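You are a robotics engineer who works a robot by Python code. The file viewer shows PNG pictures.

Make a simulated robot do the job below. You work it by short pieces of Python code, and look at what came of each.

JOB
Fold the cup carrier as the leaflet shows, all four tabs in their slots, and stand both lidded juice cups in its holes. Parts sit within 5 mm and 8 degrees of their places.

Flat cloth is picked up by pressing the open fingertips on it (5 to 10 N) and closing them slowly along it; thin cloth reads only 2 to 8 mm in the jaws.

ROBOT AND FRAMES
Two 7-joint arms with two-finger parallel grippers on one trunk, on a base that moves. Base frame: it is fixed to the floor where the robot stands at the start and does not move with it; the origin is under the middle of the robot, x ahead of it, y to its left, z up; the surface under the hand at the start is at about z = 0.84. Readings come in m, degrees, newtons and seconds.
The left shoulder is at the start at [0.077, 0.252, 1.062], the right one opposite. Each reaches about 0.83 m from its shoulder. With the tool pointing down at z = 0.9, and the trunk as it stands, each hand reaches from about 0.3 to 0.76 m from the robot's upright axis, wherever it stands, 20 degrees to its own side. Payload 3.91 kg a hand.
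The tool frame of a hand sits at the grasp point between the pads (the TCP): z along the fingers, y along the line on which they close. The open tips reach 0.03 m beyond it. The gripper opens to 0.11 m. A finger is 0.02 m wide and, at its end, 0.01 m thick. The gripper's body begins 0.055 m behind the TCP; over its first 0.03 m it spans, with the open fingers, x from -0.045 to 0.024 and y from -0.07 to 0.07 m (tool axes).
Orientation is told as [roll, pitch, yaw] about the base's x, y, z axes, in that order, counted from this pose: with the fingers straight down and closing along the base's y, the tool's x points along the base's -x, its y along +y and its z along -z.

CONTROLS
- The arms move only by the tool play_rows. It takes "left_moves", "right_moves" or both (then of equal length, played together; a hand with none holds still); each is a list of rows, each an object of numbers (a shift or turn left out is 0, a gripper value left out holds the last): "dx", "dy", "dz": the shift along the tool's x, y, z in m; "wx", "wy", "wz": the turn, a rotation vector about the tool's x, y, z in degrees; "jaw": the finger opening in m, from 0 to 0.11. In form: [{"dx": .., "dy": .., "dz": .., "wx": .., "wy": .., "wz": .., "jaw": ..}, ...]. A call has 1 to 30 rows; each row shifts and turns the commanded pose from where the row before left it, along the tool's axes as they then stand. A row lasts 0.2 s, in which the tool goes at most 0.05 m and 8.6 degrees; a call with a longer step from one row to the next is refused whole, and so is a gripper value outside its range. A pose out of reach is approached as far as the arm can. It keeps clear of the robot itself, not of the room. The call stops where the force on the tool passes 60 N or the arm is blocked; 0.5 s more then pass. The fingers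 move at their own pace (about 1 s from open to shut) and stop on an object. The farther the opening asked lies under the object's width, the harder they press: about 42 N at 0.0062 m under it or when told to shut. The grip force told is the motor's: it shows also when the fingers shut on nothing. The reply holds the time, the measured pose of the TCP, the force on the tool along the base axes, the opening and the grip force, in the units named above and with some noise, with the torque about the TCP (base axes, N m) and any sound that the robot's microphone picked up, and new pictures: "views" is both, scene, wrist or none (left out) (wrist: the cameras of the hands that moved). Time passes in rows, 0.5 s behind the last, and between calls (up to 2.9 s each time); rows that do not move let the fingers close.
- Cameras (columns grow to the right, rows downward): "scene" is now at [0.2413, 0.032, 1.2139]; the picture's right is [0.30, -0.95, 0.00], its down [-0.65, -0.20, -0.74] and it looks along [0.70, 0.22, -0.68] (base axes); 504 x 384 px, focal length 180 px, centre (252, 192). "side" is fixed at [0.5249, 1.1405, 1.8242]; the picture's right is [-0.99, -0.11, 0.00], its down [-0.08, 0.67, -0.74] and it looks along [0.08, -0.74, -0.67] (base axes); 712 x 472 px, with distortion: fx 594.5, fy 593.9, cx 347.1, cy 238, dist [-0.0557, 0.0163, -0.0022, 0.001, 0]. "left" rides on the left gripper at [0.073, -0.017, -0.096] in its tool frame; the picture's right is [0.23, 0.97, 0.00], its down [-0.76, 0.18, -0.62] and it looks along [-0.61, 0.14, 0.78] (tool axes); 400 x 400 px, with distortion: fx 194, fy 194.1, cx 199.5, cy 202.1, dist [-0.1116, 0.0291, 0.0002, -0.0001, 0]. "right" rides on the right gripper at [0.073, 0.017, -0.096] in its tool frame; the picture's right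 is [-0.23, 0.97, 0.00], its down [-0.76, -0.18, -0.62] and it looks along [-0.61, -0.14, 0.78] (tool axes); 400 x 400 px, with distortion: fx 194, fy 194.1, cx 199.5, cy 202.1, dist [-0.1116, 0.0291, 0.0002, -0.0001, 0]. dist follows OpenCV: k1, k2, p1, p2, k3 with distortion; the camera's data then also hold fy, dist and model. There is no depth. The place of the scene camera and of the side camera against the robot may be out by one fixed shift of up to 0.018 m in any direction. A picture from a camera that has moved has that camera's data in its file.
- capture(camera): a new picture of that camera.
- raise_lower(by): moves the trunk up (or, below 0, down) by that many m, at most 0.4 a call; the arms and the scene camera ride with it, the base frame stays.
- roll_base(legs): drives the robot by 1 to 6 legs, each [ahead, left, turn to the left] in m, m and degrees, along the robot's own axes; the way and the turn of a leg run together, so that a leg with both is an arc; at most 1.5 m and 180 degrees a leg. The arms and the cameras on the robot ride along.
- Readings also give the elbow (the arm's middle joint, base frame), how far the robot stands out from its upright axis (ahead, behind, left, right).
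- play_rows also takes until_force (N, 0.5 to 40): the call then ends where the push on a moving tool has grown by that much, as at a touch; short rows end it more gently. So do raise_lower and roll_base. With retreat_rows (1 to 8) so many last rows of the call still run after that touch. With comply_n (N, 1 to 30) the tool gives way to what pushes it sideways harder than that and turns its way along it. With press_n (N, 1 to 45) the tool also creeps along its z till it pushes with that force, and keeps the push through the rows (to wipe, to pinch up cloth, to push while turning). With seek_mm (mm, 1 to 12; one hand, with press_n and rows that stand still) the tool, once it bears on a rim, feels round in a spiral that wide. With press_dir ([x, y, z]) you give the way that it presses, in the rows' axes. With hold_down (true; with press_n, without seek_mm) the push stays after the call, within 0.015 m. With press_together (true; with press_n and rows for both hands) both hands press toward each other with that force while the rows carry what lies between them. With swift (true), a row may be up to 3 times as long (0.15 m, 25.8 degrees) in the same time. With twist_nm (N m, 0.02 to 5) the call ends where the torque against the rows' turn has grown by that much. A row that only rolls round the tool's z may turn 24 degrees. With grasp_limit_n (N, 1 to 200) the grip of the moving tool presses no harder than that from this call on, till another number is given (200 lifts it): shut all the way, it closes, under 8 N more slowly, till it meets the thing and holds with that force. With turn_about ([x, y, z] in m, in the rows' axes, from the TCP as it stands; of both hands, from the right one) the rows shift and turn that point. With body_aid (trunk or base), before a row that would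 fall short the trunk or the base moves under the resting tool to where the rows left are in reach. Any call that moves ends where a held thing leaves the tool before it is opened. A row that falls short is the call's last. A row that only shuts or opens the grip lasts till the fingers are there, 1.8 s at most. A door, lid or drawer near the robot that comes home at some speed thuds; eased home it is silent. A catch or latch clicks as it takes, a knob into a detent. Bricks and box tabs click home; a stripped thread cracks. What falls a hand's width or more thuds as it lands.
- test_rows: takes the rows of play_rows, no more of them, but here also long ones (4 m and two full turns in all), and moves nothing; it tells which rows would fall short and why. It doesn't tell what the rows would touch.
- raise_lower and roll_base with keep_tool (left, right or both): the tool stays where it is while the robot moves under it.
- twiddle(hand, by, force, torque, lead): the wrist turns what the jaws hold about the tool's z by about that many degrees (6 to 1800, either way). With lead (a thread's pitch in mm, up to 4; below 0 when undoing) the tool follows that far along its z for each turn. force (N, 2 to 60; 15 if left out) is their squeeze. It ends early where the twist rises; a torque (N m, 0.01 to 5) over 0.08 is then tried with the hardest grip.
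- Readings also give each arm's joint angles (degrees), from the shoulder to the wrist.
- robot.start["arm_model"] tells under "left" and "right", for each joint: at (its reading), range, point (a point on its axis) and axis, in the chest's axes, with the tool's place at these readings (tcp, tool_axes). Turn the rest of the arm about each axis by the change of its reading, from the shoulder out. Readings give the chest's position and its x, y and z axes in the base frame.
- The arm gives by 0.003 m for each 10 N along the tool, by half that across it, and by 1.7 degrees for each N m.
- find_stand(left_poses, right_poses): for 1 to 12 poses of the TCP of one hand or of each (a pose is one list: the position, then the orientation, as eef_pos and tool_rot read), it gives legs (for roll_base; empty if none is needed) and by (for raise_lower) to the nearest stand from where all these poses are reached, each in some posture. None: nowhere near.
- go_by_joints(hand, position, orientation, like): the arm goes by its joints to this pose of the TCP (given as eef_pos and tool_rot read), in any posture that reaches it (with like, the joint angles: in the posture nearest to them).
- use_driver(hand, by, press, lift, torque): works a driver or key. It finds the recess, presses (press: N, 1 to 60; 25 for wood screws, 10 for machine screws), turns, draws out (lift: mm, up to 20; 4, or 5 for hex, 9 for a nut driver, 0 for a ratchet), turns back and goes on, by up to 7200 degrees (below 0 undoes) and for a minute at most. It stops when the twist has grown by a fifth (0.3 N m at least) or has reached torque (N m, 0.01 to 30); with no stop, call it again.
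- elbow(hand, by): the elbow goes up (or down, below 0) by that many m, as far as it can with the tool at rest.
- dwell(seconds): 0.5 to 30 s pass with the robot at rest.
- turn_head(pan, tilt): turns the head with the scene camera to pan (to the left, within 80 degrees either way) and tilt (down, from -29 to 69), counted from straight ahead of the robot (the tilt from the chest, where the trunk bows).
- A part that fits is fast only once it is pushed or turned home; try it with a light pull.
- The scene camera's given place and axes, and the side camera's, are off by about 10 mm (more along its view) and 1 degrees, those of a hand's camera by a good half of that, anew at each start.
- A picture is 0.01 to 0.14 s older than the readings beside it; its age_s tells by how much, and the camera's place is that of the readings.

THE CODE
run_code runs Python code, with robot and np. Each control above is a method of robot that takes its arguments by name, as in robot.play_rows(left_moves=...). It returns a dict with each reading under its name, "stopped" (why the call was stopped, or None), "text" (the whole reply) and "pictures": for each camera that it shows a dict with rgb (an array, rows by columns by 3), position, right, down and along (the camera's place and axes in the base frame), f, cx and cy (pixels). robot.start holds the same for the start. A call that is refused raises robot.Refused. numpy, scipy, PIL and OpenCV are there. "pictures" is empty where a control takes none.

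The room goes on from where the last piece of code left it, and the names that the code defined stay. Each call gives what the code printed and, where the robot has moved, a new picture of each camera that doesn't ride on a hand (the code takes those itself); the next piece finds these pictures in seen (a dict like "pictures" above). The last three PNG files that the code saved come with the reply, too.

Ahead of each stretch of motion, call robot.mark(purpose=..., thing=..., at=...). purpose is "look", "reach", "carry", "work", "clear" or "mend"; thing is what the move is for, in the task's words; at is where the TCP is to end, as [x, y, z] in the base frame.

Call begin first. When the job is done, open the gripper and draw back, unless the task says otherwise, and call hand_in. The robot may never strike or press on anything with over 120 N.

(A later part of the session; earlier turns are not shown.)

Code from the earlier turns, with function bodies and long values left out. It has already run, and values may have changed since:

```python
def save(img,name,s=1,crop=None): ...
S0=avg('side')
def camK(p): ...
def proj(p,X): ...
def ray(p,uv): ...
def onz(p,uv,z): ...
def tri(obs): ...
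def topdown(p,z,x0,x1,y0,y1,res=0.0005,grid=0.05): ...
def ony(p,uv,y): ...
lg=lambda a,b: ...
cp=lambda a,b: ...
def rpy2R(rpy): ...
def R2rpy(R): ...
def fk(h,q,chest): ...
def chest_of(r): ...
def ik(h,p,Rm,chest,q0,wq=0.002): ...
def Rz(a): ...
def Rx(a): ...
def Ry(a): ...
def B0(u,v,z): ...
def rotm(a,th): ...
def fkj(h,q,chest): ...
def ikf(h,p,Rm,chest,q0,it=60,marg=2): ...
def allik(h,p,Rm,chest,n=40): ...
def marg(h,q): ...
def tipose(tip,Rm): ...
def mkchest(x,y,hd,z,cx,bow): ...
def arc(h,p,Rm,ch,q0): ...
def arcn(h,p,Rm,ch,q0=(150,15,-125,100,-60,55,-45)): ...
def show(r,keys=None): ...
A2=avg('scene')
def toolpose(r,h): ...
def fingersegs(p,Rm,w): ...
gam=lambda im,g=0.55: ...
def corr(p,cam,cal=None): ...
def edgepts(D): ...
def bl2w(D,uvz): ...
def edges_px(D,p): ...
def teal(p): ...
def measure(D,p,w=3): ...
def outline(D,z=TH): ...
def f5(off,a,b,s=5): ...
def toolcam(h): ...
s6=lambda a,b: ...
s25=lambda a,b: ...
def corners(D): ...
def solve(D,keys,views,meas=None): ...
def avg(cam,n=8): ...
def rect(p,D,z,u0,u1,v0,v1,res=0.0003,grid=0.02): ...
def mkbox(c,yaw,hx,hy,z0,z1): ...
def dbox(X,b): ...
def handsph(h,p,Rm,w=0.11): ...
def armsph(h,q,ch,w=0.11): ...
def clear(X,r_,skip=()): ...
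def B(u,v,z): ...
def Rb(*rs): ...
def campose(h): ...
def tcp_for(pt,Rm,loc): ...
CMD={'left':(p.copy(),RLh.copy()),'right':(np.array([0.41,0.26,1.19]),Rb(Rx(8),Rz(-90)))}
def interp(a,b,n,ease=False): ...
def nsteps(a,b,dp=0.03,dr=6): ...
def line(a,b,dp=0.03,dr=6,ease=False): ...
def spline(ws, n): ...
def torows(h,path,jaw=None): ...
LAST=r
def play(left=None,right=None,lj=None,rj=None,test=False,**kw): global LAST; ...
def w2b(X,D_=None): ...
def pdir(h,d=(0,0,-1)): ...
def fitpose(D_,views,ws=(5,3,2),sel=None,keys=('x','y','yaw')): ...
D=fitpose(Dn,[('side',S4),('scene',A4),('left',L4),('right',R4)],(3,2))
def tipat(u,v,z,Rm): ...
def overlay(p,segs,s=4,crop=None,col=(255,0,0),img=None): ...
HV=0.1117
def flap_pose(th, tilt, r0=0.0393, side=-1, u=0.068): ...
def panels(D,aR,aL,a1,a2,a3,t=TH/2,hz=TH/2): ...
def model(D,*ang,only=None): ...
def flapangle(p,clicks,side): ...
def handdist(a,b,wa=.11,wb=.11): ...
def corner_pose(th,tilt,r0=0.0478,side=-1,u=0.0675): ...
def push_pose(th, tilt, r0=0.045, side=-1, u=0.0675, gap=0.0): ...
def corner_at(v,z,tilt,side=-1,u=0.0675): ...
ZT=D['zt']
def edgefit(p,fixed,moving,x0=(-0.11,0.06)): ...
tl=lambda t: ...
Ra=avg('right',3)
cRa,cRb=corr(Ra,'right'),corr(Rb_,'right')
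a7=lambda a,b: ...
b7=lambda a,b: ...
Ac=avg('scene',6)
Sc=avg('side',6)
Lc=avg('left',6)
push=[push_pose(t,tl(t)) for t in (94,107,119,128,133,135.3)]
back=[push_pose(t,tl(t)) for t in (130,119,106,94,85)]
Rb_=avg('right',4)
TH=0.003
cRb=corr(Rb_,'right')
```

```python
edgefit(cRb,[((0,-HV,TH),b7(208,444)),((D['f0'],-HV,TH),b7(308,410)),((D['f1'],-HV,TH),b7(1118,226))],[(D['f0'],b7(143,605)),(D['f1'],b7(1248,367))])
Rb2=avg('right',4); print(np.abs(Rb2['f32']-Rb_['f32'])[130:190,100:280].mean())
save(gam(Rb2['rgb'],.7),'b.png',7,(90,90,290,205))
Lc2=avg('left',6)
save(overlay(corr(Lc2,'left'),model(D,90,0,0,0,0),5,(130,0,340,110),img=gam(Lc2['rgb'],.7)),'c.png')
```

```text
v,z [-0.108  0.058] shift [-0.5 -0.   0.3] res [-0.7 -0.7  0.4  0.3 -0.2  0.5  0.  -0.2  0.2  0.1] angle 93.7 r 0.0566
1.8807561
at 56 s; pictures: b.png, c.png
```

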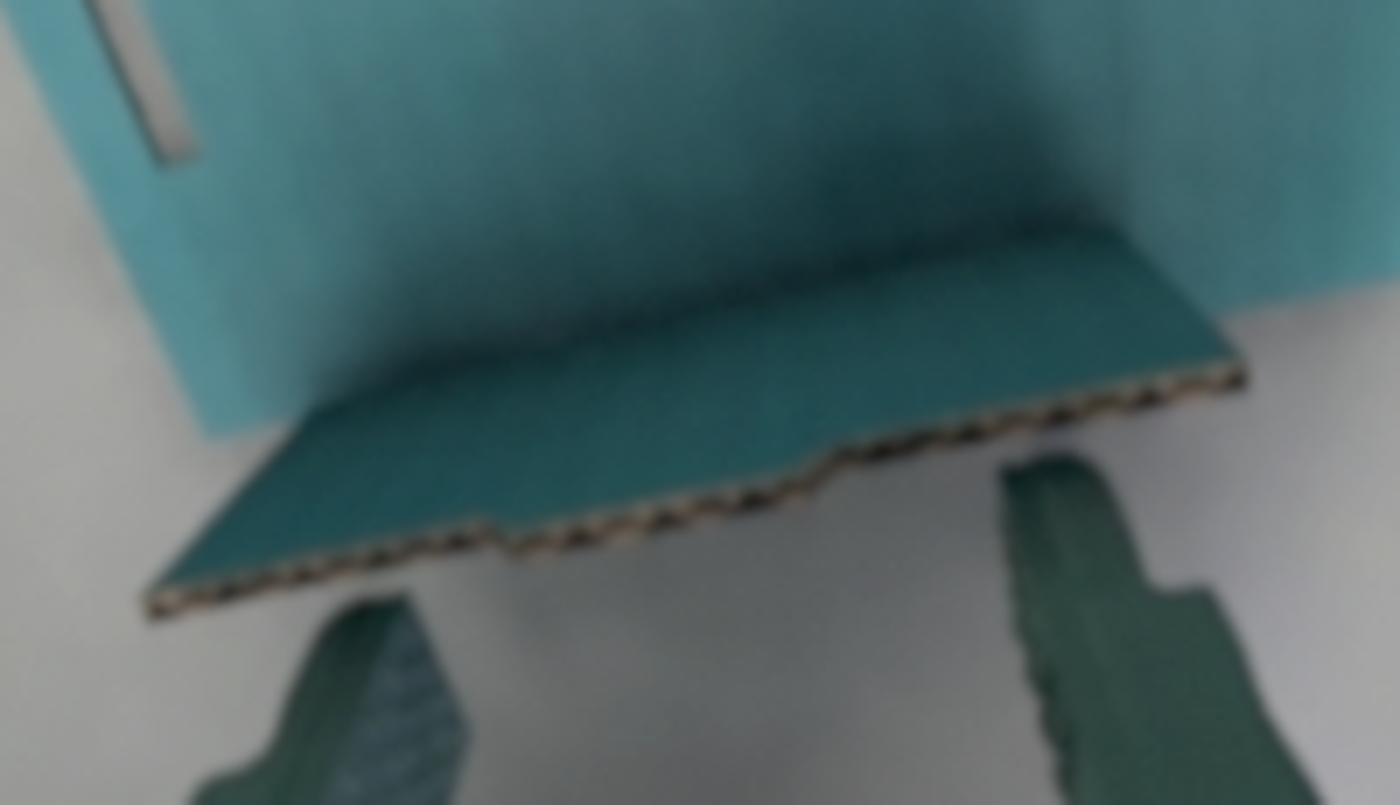

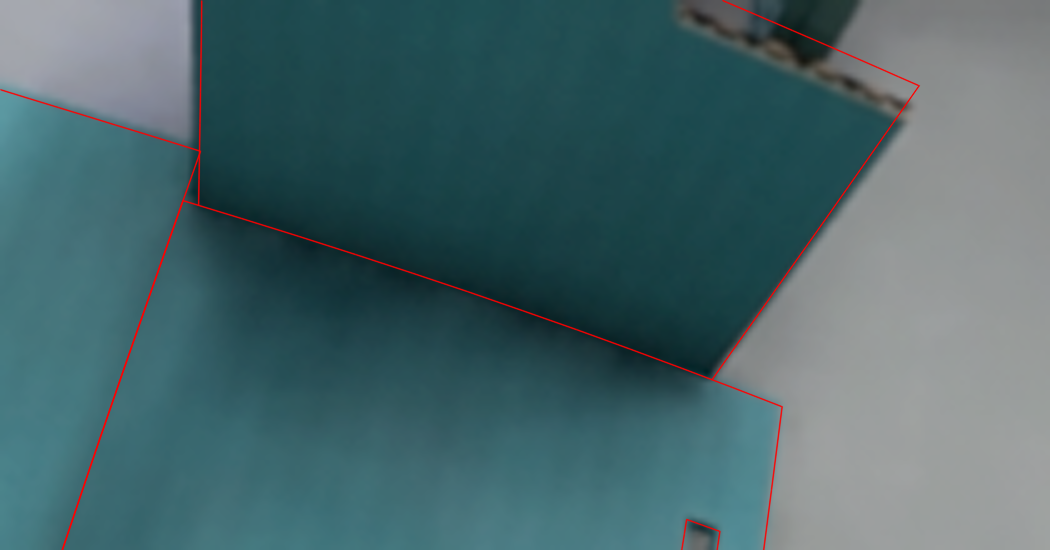

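```python
D=fitpose(D,[('side',Sc),('scene',Ac)],(3,2),sel=lambda E:(E[:,0]>0.125)|(np.abs(E[:,1])<0.113))
te=w2b(np.r_[onz(corr(S0,'side'),[[455/2.2,880/2.2],lg(463,742),s6(500,792)],ZT),onz(corr(A2,'scene'),[s25(383,856),s25(412,580)],ZT)]); print(te)
HZ=0.0015
RRh=Rb(Ry(-38))
def holdpose(u,v,z,Rm=None):
    Rm=RRh if Rm is None else Rm; return (tcp_for(B(u,v,z),Rm,(0.01,0,0.03)),Rm)
rway=[CMD['right'],corner_at(-0.122,0.085,-2),holdpose(0.045,-0.07,0.11,Rb(Ry(-12),Rz(-50))),holdpose(0.04,-0.025,0.07,Rb(Ry(-32),Rz(-8))),holdpose(0.04,-0.02,0.011)]
RL=Rb(Rx(-45),Rz(90))
lway=[CMD['left'],corner_at(0.02,0.04,-45,1),corner_at(0.165,0.035,-45,1),corner_at(0.184,0.006,-45,1),corner_at(0.177,-0.003,-45,1),corner_at(0.159,-0.018,-45,1)]
n=24
rp=spline(rway,n); lp=spline(lway,16); lp+= [lp[-1]]*(n-16)
def sim(h,path,r=None,skip=('table',),w=.11):
    r=r or LAST; ch=chest_of(r); q=np.array(r[h+'_joint angles']); out=[]
    for p_,R_ in path:
        q,ok,pts=ikf(h,p_,R_,ch,q); c=clear(*armsph(h,q,ch,w),skip=skip); out.append((c[0],ok,marg(h,q),pts[3][2],c[1]))
    i=int(np.argmin([o[0] for o in out]))
    print(h,'min clear',round(out[i][0],3),out[i][4],'row',i,'all ok',all(o[1] for o in out),'min margin',round(min(o[2] for o in out)),'end q',np.round(q),'elb',np.round(pts[3],2)); return q
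sim('right',rp); sim('left',lp)
print(np.round([handdist(a,b,.07,.07) for a,b in zip(lp,rp)],3))
def blankdist(h,pose,w,*ang,only=None):
    X,r_=handsph(h,*pose,w); Pn=np.concatenate([np.linspace(s[i],s[i+1],10) for s in model(D,*ang,only=only) for i in range(len(s)-1)])
    return (np.linalg.norm(X[:,None]-Pn[None],axis=2)-r_[:,None]).min()
print(np.round([blankdist('right',b,.07,93,0,0,0,0,only=('R',)) for b in rp],3))
play(left=lp,right=rp,test=True)
```

```text
[86, 77] rms 0.28 {'x': 0.4206, 'y': 0.3803, 'yaw': 7.5108}
[[ 0.4575  0.1031  0.    ]
 [-0.1987  0.147   0.    ]
 [ 0.2265  0.1198 -0.    ]
 [-0.1987  0.1416  0.    ]
 [ 0.0206  0.1306  0.    ]]
right min clear 0.069 box1 row 0 all ok True min margin 15 end q [ 136.   -8. -129.  110. -125.   61.  -53.] elb [0.37 0.13 1.24]
left min clear 0.262 cup1 row 0 all ok True min margin 34 end q [ 91.  68. -90. 103. -60.  44. -71.] elb [0.2  0.86 1.08]
[0.059 0.071 0.081 0.092 0.105 0.117 0.131 0.144 0.157 0.17  0.183 0.193 0.205 0.205 0.191 0.176 0.17  0.165 0.161 0.158 0.154 0.149 0.144 0.138]
[0.022 0.033 0.036 0.04  0.042 0.043 0.044 0.044 0.044 0.045 0.045 0.045 0.044 0.044 0.043 0.042 0.041 0.039 0.038 0.038 0.037 0.035 0.036 0.038]
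every row is in reach
at 56 s; pictures: scene, side
```

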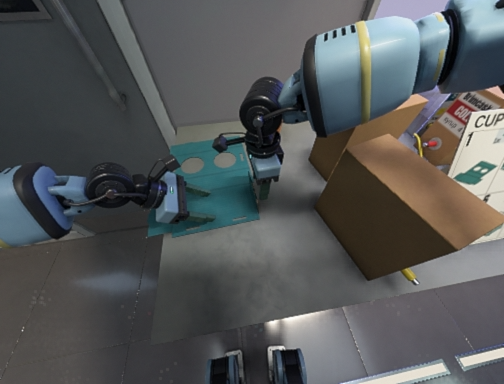

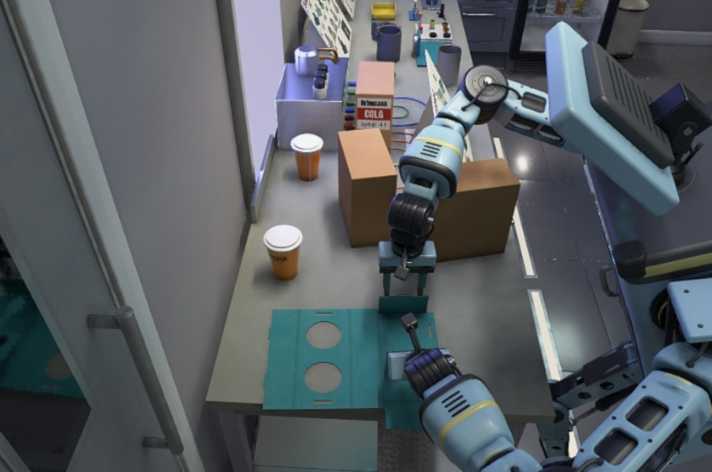

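```python
lway=[CMD['left'],corner_at(0.025,0.035,-45,1),corner_at(0.10,0.045,-45,1),corner_at(0.192,0.03,-45,1)]
lp=spline(lway,12); rp=spline(rway,22)
robot.mark(purpose="reach",thing="cup carrier's base panel and left end flap",at=rp[-1][0].tolist())
r=play(left=lp,right=rp,lj={3:0.06},rj={8:0.075})
print(np.array(r['left_eef_pos'])-CMD['left'][0],np.array(r['right_eef_pos'])-CMD['right'][0])
Ld=avg('left',4); Rd=avg('right',4); Ad=avg('scene',4)
save(overlay(corr(Rd,'right'),model(D,93,0,0,0,0),2.5,img=gam(Rd['rgb'],.7)),'right.png')
save(overlay(corr(Ld,'left'),model(D,93,0,0,0,0),2.5,img=gam(Ld['rgb'],.7)),'left.png')
```

```text
left at [0.4597 0.6082 0.8776] err mm [ 1.   0.7 -5. ] rot [ 0.7  0.5 -0.4] F [-0.1, -0.3, 0.1] T [-0.01, -0.01, 0.02] w 0.0599 0.1 elb [0.1824, 0.8743, 1.1067] q [94.1, 73.2, -87.6, 104.3, -57.3, 51.2, -70.9]
right at [0.4553 0.3649 0.8787] err mm [ 2.9  0.6 -0.6] rot [-0.   0.   0.1] F [0.0, 0.9, -0.4] T [0.01, 0.02, 0.0] w 0.0749 0.2 elb [0.376, 0.1275, 1.2392] q [134.6, -7.7, -128.4, 109.7, -126.0, 61.8, -53.6]
  | left joints allow a turn about the tool's z of: [100.0, -250.0]
  | right joints allow a turn about the tool's z of: [270.0, -20.0]
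[ 0.0022  0.0006 -0.0042] [-0.      0.0018 -0.0007]
at 61 s; pictures: scene, side, right.png, left.png
```

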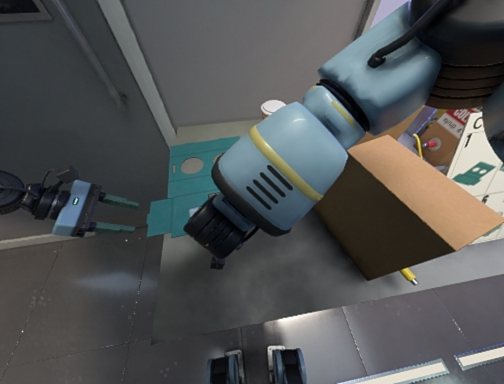

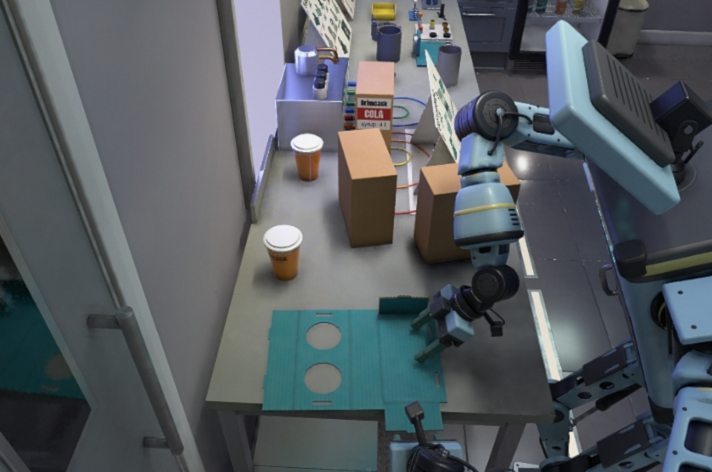

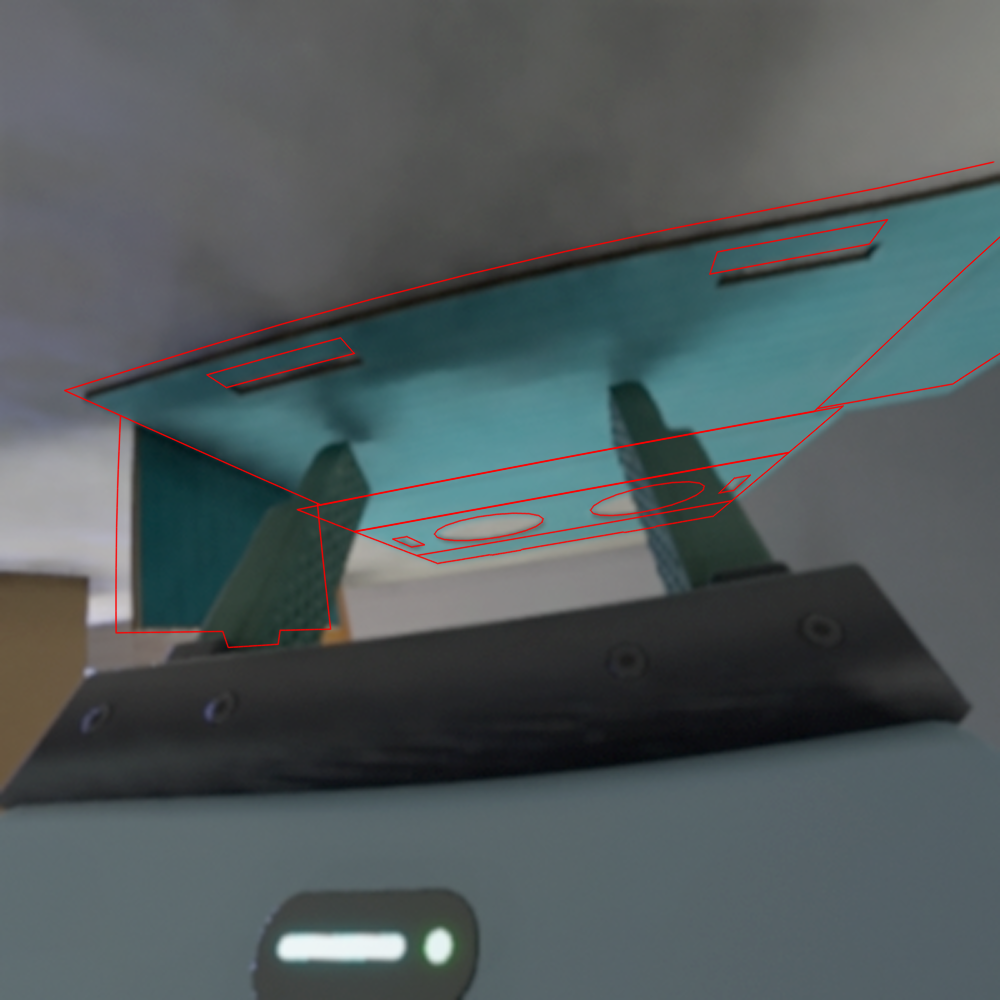

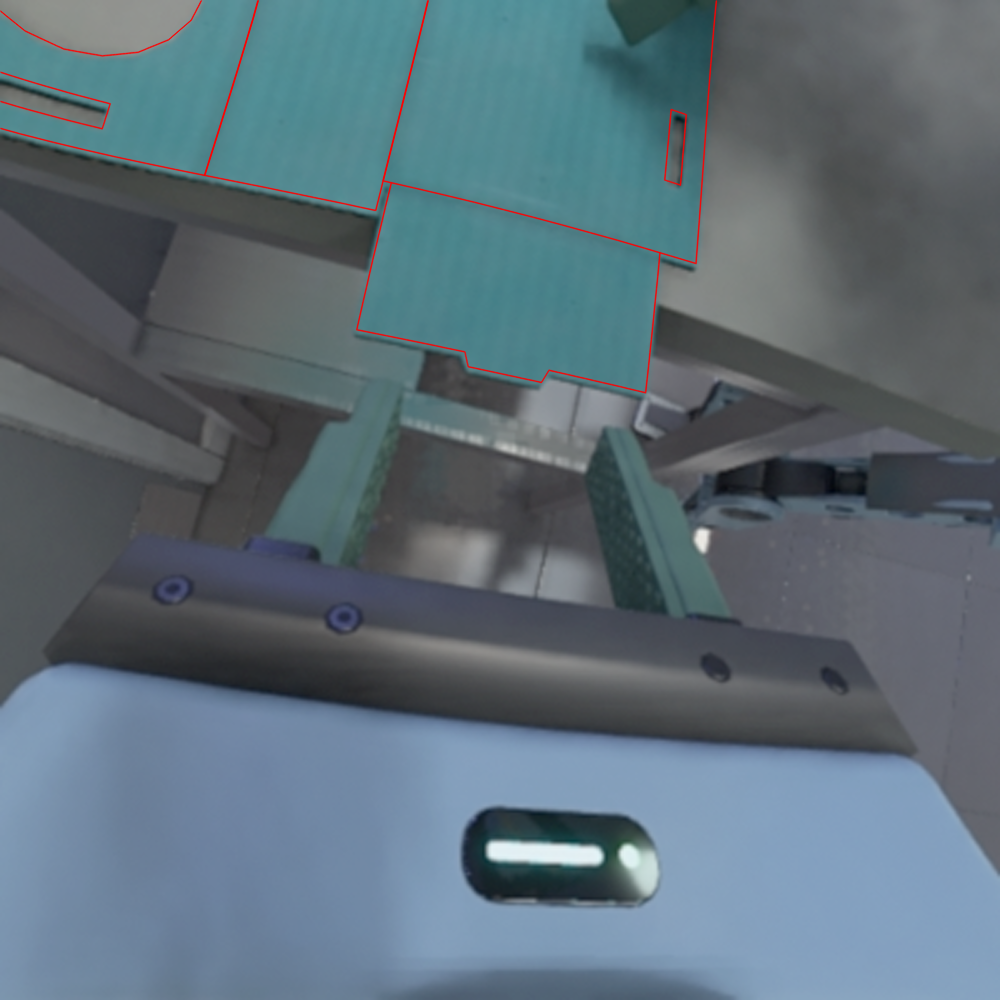

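```python
pp,RR=campose('left'); CMD['left']=((pp+np.array(r['left_eef_pos']))/2,RR)
g0=holdpose(0.04,-0.02,0.002)
Rm2=Rz(4)@RRh; g1=(tcp_for(B(0.04,-0.015,0.002),Rm2,(0.01,0,0.03)),Rm2)
robot.mark(purpose="work",thing="cup carrier: turn over the table's end and hold down",at=g1[0].tolist())
r=play(right=interp(CMD['right'],g0,3)+[g0]*3+interp(g0,g1,7,True),press_n=18,press_dir=pdir('right'),hold_down=True)
Le=avg('left',5); Re=avg('right',5); Ae=avg('scene',5); Se=avg('side',5)
Dn=dict(D); piv=B(0.04,-0.02,0); o2=Rz(4)@(B(0,0,0)-piv)+B(0.04,-0.015,0); Dn.update(x=o2[0],y=o2[1],yaw=D['yaw']+4)
selflat=lambda E:(E[:,1]>-0.113)|(E[:,0]>0.125)
Dn=fitpose(Dn,[('side',Se)],(8,4,2),sel=selflat); print(o2,D['yaw']+4)
fitpose(Dn,[('left',Le)],(5,3,2),sel=selflat)
save(overlay(corr(Se,'side'),model(Dn,93,0,0,0,0),5,(245,275,475,450)),'side.png')
save(overlay(corr(Le,'left'),model(Dn,93,0,0,0,0),2.5,img=gam(Le['rgb'],.7)),'left.png')
save(overlay(corr(Re,'right'),model(Dn,93,0,0,0,0),2.5,img=gam(Re['rgb'],.7)),'right.png')
```

```text
right at [0.4553 0.3661 0.8726] err mm [ 3.4 -2.4  2.4] rot [-0.2 -0.7 -0.8] F [0.5, -6.6, 16.4] T [0.16, -0.15, -0.23] w 0.0744 0.0 elb [0.38, 0.1277, 1.2339] q [133.8, -7.7, -129.3, 109.6, -128.9, 60.6, -54.8]
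  | right_still pressing with: 18
  | right joints allow a turn about the tool's z of: [280.0, -20.0]
[91] rms 0.17 {'x': 0.4208, 'y': 0.3845, 'yaw': 7.3366}
[0.4191 0.3822 0.8385] 11.510847791230066
[27] rms 0.68 {'x': 0.4207, 'y': 0.3846, 'yaw': 7.9112}
at 64 s; pictures: scene, side, side.png, left.png, right.png
```

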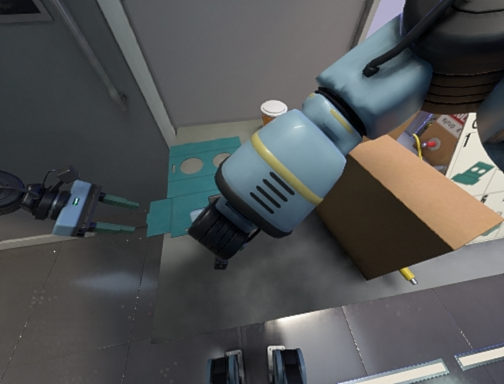

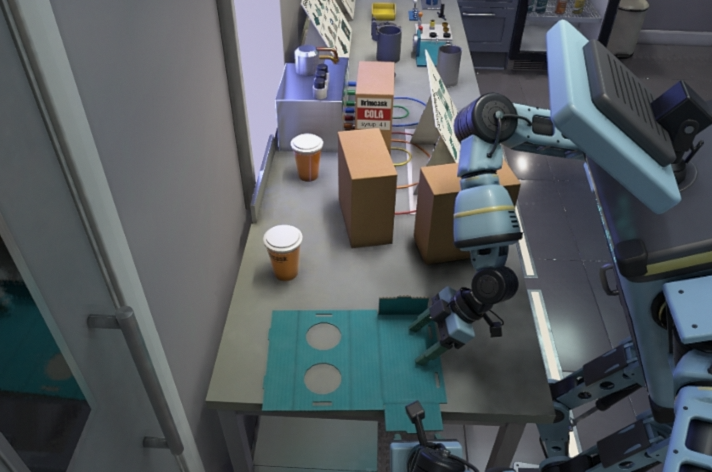

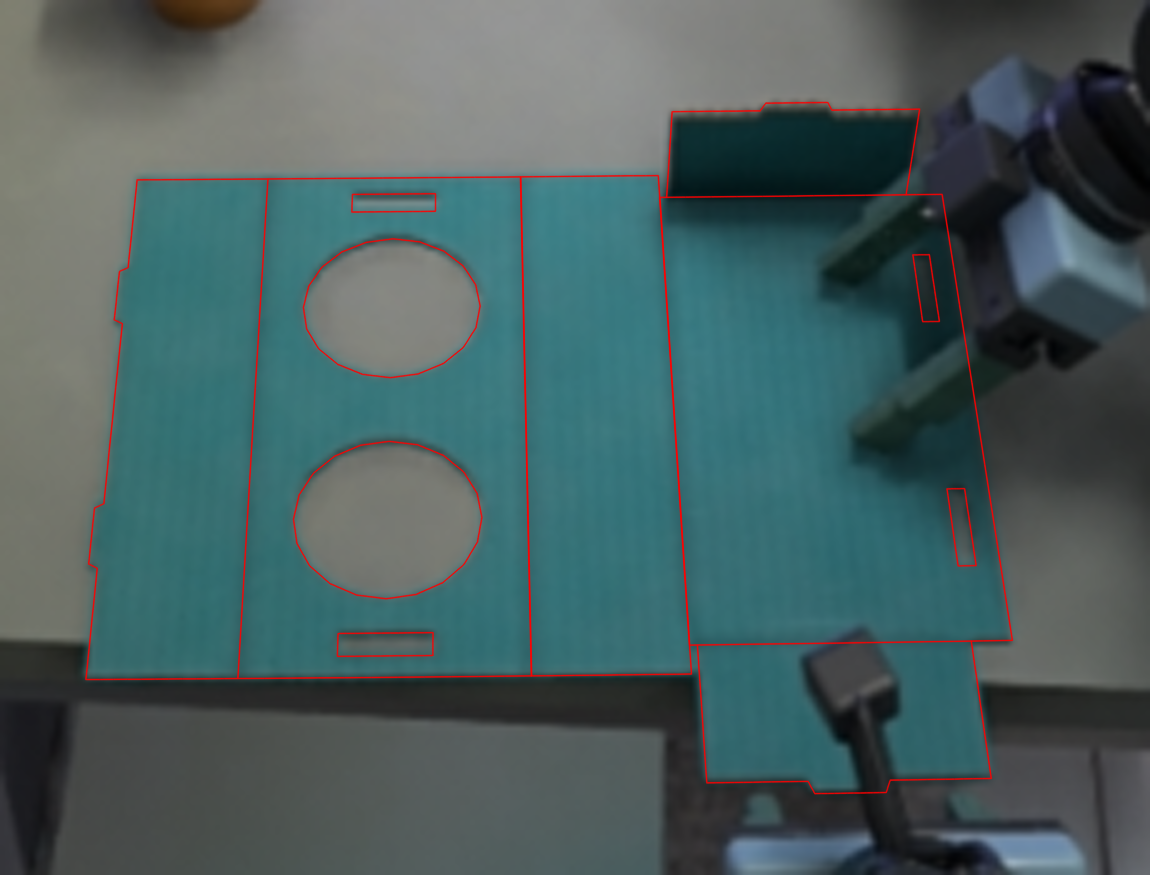

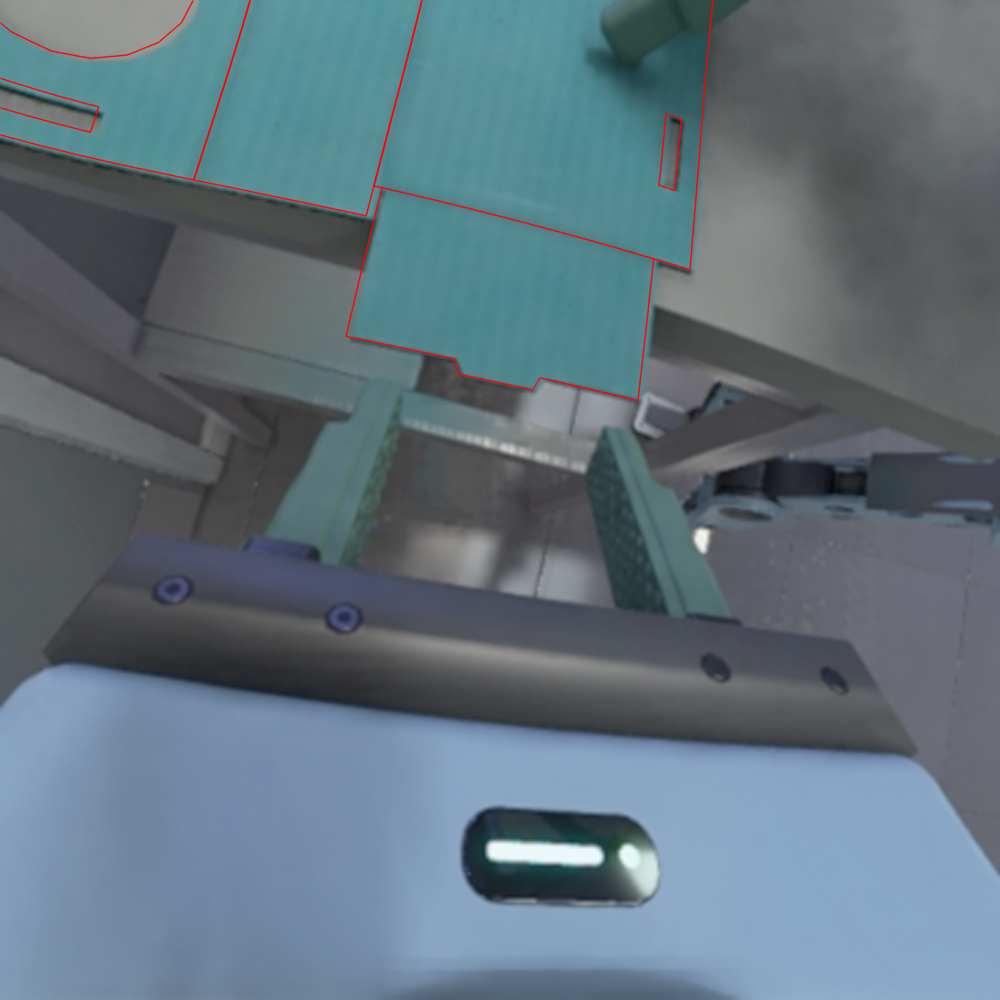

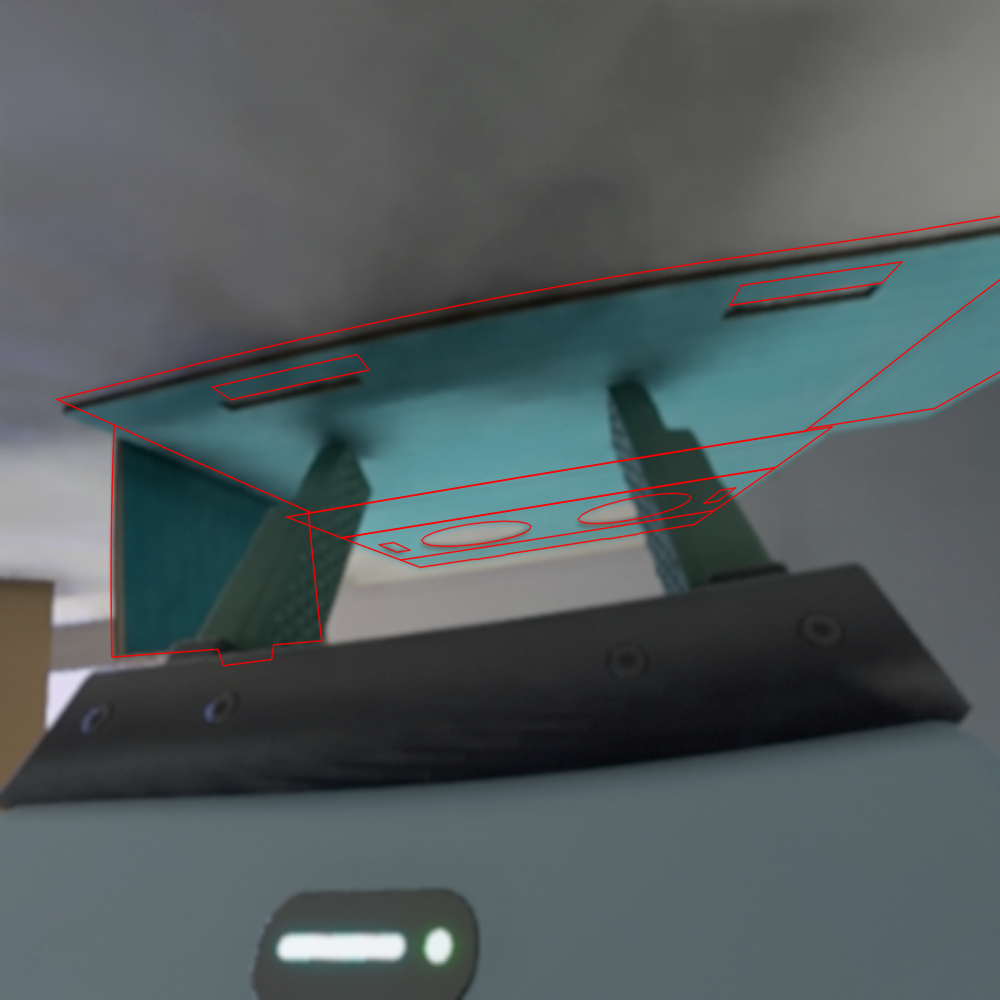

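```python
D=fitpose(Dn,[('side',Se),('scene',Ae)],(3,2),sel=selflat)
p0,R0_=CMD['right']; tip=p0+R0_@np.array([.01,0,.03]); R1_=Rz(-0.7)@R0_
g=(tcp_for(tip+Rz(D['yaw'])@np.array([0,-0.0018,0]),R1_,(0.01,0,0.03)),R1_)
r=play(right=interp(CMD['right'],g,2)+[g],press_n=24,press_dir=pdir('right'),hold_down=True)
def lift_pose(th,tilt=-45,s=0.015):
    # flap's free edge resting on the fingers' upper faces, s from the tip
    t=np.radians(th); a=np.radians(-tilt); v=HV+0.058*np.cos(t)+0.0015*np.sin(t); z=HZ+0.058*np.sin(t)-0.0015*np.cos(t)
    return corner_at(v-s*np.sin(a),z-s*np.cos(a),tilt,1)
app=spline([CMD['left'],corner_at(0.184,0.004,-45,1),corner_at(0.176,-0.005,-45,1),corner_at(0.160,-0.017,-45,1)],6)
tlL=lambda t:-45+max(t-60,0)/73*17
lift=[lift_pose(t) for t in (0,9,20,32,44)]+[push_pose(t,tlL(t),0.043+0.002*(t-45)/88,1) for t in (56,68,80,92,104,115,124,130,132.5)]
back=[push_pose(t,tlL(t),0.045,1) for t in (128,118,106,94,84)]
print(np.round([handdist(a,CMD['right'],.06,.075) for a in lift],3)); sim('left',app+lift+back)
robot.mark(purpose="work",thing="cup carrier's left end flap: fold up",at=lift[-1][0].tolist())
r=play(left=app)
print(np.array(r['left_eef_pos'])-CMD['left'][0])
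Lf=avg('left',5); dl=fitpose(D,[('left',Lf)],(4,2),sel=selflat,keys=('x','y','zt')); pp,RR=campose('left'); print(w2b(pp+RR@np.array([.01,0,.03]),dl))
save(overlay(corr(Lf,'left'),model(dl,93,0,0,0,0),2.5,img=gam(Lf['rgb'],.7)),'left.png')
```

```text
[92, 93] rms 0.28 {'x': 0.4209, 'y': 0.3836, 'yaw': 7.3826}
right at [0.4542 0.3675 0.872 ] err mm [-1.3  3.  -0.6] rot [ 0.3 -0.2  0.7] F [-0.9, -3.4, 22.9] T [0.23, -0.17, 0.06] w 0.0745 0.1 elb [0.3753, 0.1294, 1.2342] q [133.6, -7.5, -129.3, 109.6, -129.4, 60.7, -54.4]
  | right_still pressing with: 24
  | right joints allow a turn about the tool's z of: [280.0, -20.0]
[0.131 0.129 0.126 0.121 0.114 0.107 0.1   0.091 0.083 0.073 0.065 0.058 0.054 0.052]
left min clear 0.314 handle row 0 all ok True min margin 32 end q [102.  65. -91. 110. -71.  50. -49.] elb [0.22 0.85 1.11]
left at [0.4624 0.5799 0.8345] err mm [-1.2  0.9 -1.1] rot [ 0.1 -0.1  0.2] F [-0.6, -0.1, -0.4] T [0.0, -0.02, -0.02] w 0.0599 0.0 elb [0.2044, 0.8637, 1.0827] q [89.5, 68.1, -88.9, 102.5, -59.8, 44.4, -71.1]
  | right_still pressing with: 24
  | left joints allow a turn about the tool's z of: [100.0, -270.0]
[-0.0004 -0.0002 -0.0006]
[19] rms 0.2 {'x': 0.42, 'y': 0.3849, 'zt': 0.837}
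[ 0.0672  0.1596 -0.0166]
at 67 s; pictures: scene, side, left.png
```

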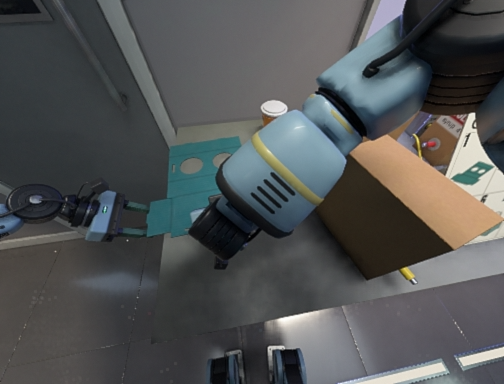

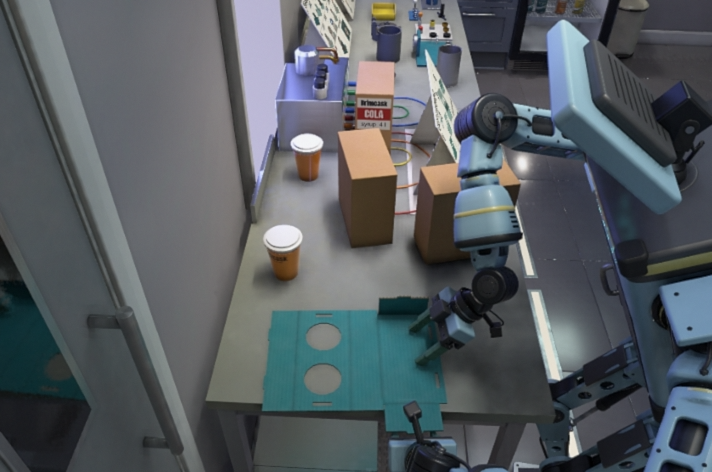

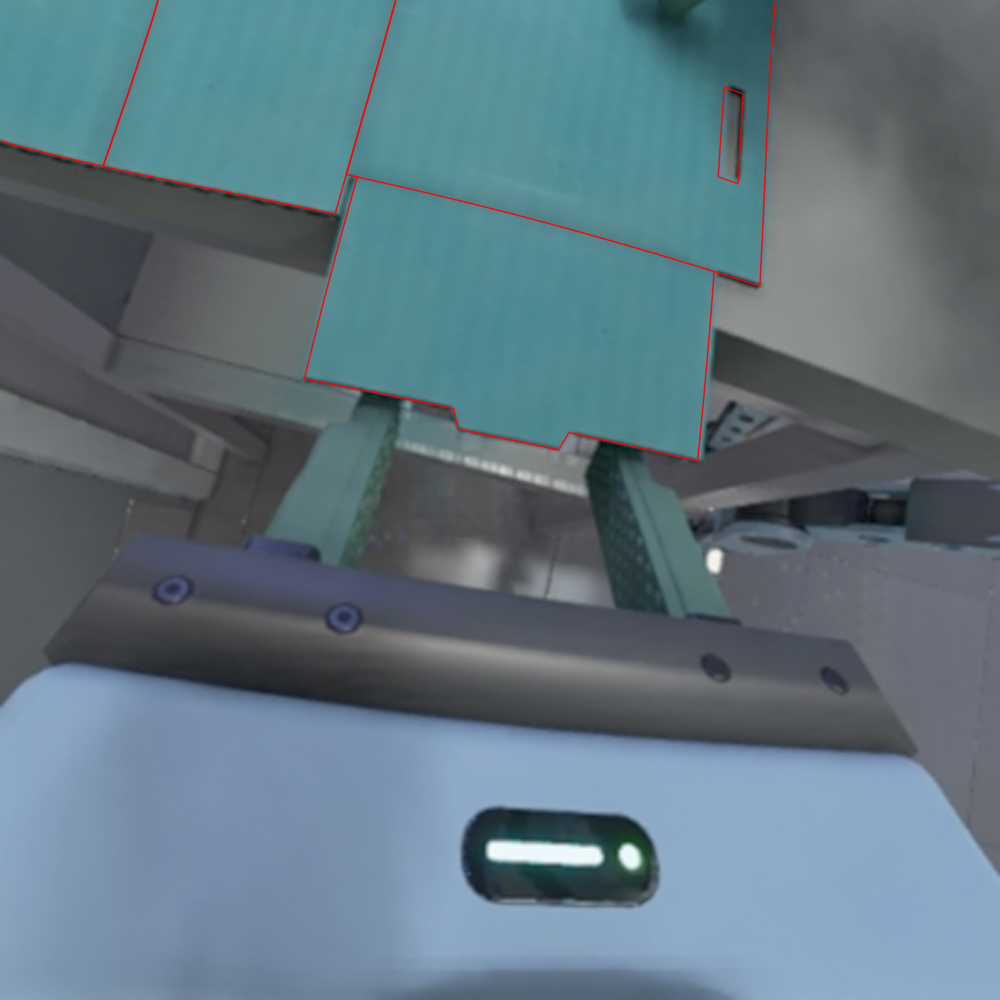

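```python
lift=[lift_pose(t) for t in (0,9,20,32,44)]+[push_pose(t,tlL(t),0.043+0.002*(t-45)/88,1) for t in (56,68,80,92,104,115,124,129.5,132)]
r=play(left=lift+[lift[-1]]*2)
La=avg('left',3)
r=play(left=back)
Lb=avg('left',5); Rg=avg('right',5)
cLa,cLb=corr(La,'left'),corr(Lb,'left')
save(overlay(cLa,model(D,93,132,0,0,0,only=('L','base','back')),6,(100,90,320,220),img=gam(La['rgb'],.7)),'a.png')
save(overlay(cLb,model(D,93,91,0,0,0,only=('L','base','back')),6,(100,80,320,210),img=gam(Lb['rgb'],.7)),'b.png')
save(overlay(corr(Rg,'right'),model(D,93,91,0,0,0),3.5,(0,60,400,290),img=gam(Rg['rgb'],.7)),'right.png')
```

```text
left at [0.4727 0.4983 0.8968] err mm [-1.6  1.1  0.6] rot [-0.1 -0.3 -0. ] F [-1.2, 2.4, 0.9] T [0.04, 0.03, -0.1] w 0.06 0.1 elb [0.2716, 0.8238, 1.1146] q [106.9, 56.2, -94.1, 111.8, -84.6, 56.2, -31.1]
  | left_mean force: [-0.68, 2.76, 0.98]
  | right_mean force: [-0.1, -3.9, 24.62]
  | right_still pressing with: 24
  | left joints allow a turn about the tool's z of: [140.0, -200.0]
left at [0.4689 0.5371 0.9006] err mm [-0.3  1.3 -0.9] rot [ 0.1 -0.4  0.2] F [-0.2, 0.1, -0.1] T [-0.04, -0.02, -0.01] w 0.06 0.0 elb [0.2259, 0.8571, 1.107] q [100.8, 65.5, -89.7, 111.0, -72.1, 49.9, -48.4]
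  | right_still pressing with: 24
  | left joints allow a turn about the tool's z of: [120.0, -240.0]
at 72 s; pictures: scene, side, a.png, b.png, right.png
```

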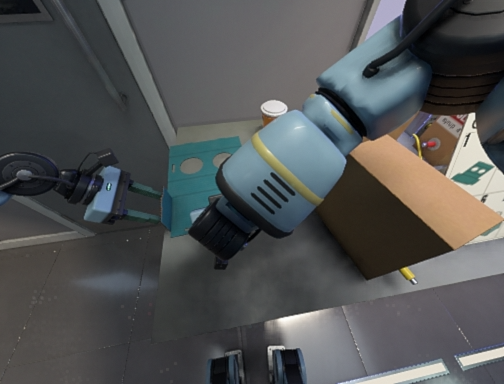

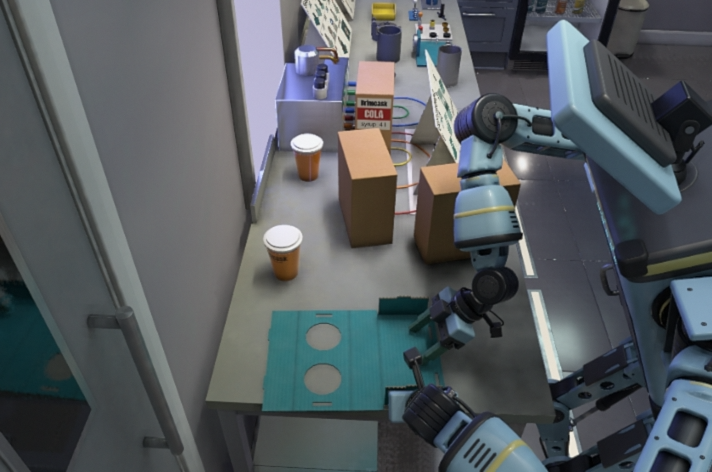

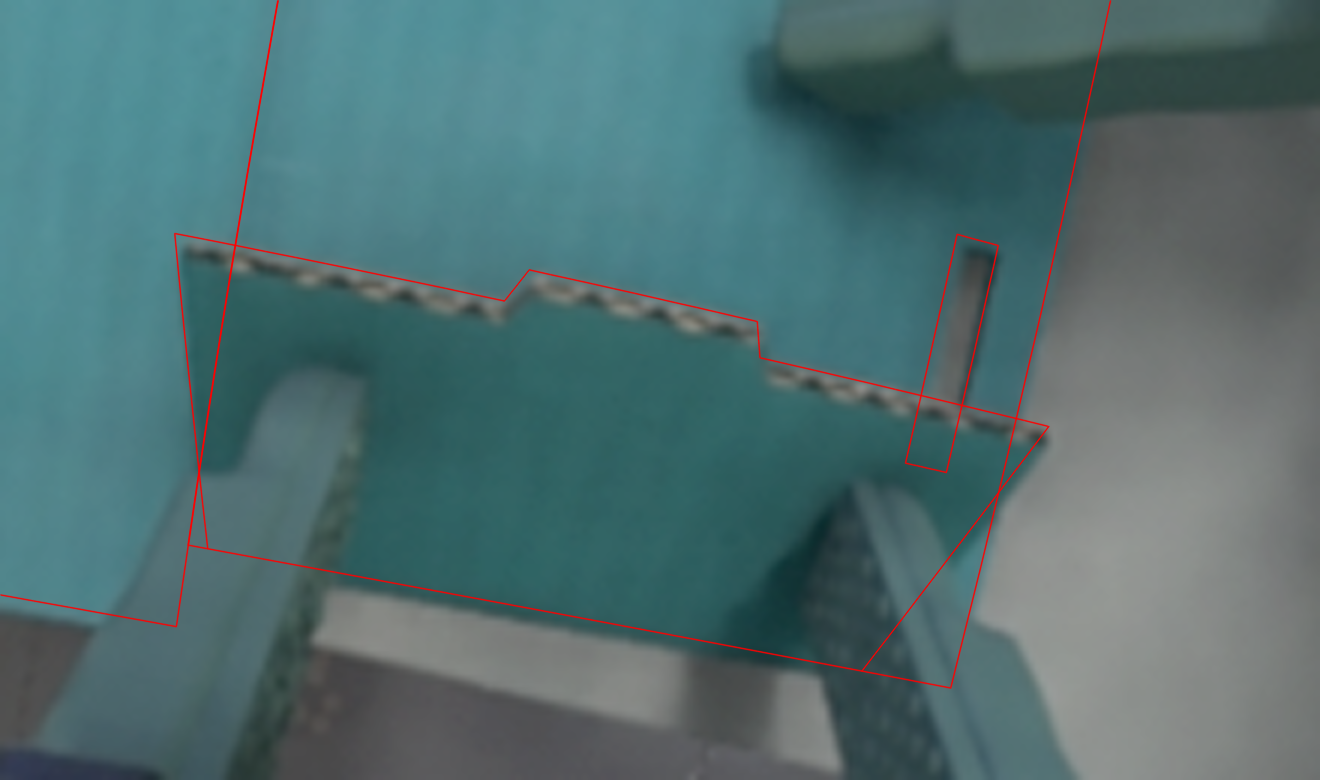

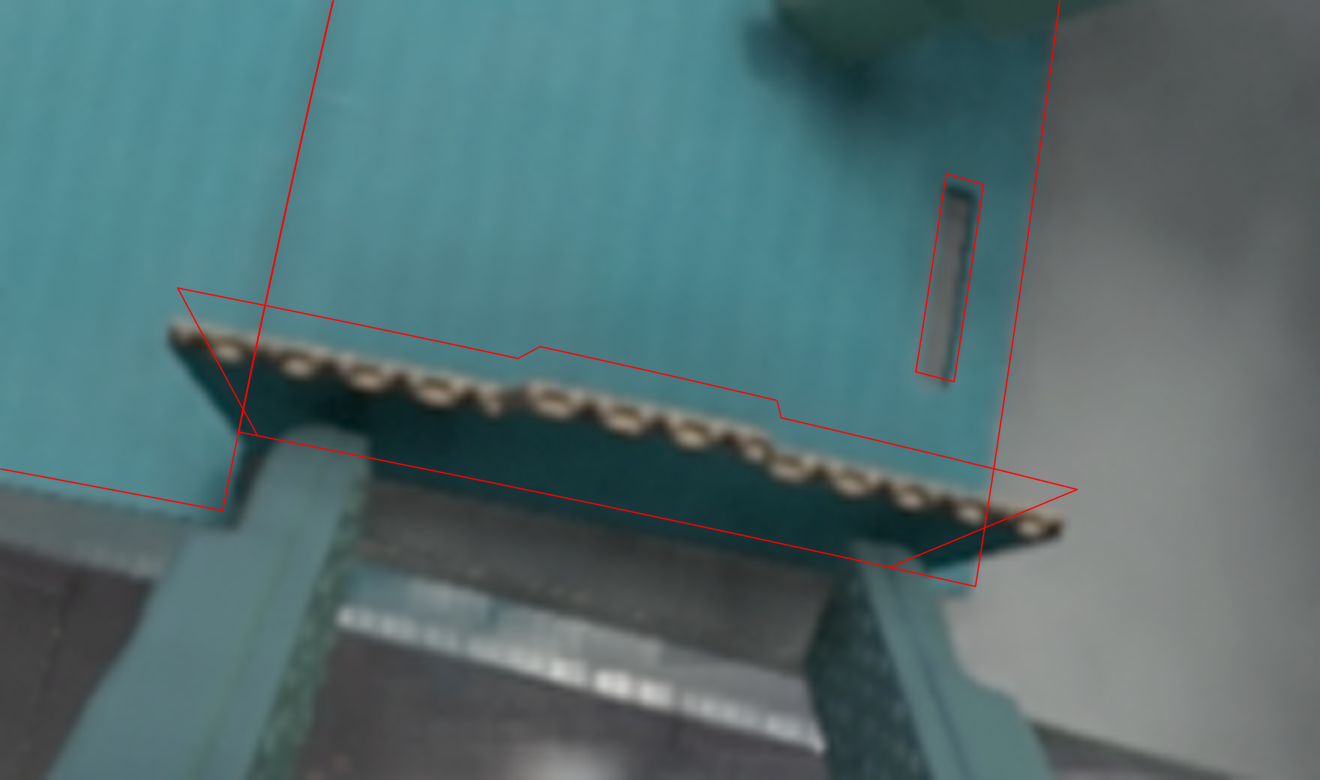

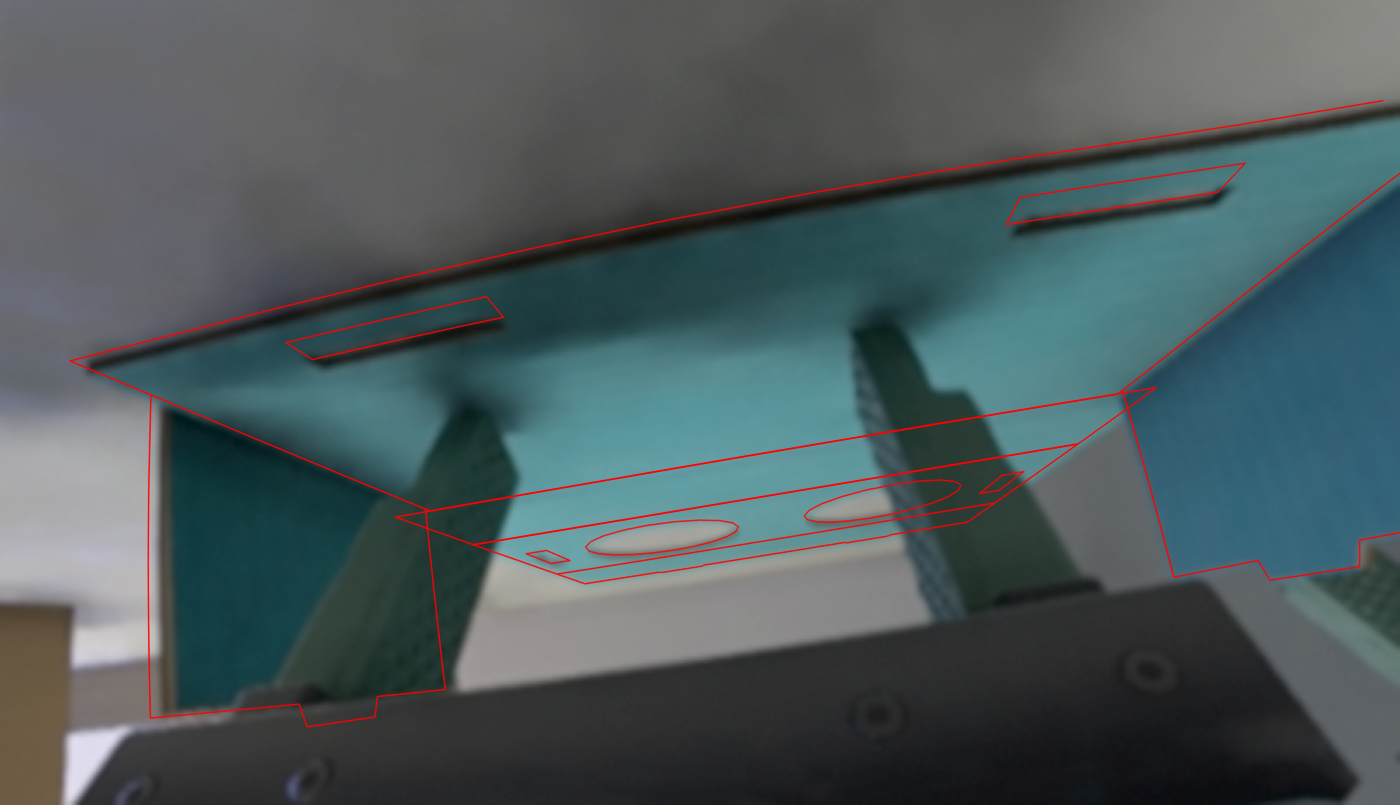

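```python
a6=lambda a,b:f5((100,90),a,b,6); b6=lambda a,b:f5((100,80),a,b,6)
edgefit(cLa,[((0.016,0.042,TH),a6(967,250)),((0.0095,0.042,TH),a6(997,256))],[(D['f0'],a6(1048,437)),(D['f1'],a6(183,248))],x0=(0.08,0.05))
edgefit(cLb,[((0,HV,0.001),b6(968,598)),((0.121,D['Ww'],0.001),b6(228,528))],[(D['f0'],b6(1063,527)),(D['f1'],b6(168,333))],x0=(0.11,0.06))
save(gam(Lb['rgb'],.7),'a.png',3)
save(gam(Rg['rgb'],.7),'b.png',8,(10,150,140,280))
Ah=avg('scene',8); Sh=avg('side',8)
save(overlay(corr(Sh,'side'),model(D,93,88,0,0,0),8,(350,285,470,420),img=gam(Sh['rgb'],.7)),'c.png')
```

```text
v,z [0.0722 0.0444] shift [ 1.1 -1.8  1.2] res [-0.6 -0.4  0.8  0.3 -0.1  0.1 -0.1 -0.1] angle 132.6 r 0.0583
v,z [0.1131 0.0587] shift [-0.  -2.1  0.8] res [ 0.1  0.1  0.  -0.3 -0.   0.1  0.  -0.1] angle 88.6 r 0.0572
at 72 s; pictures: a.png, b.png, c.png
```

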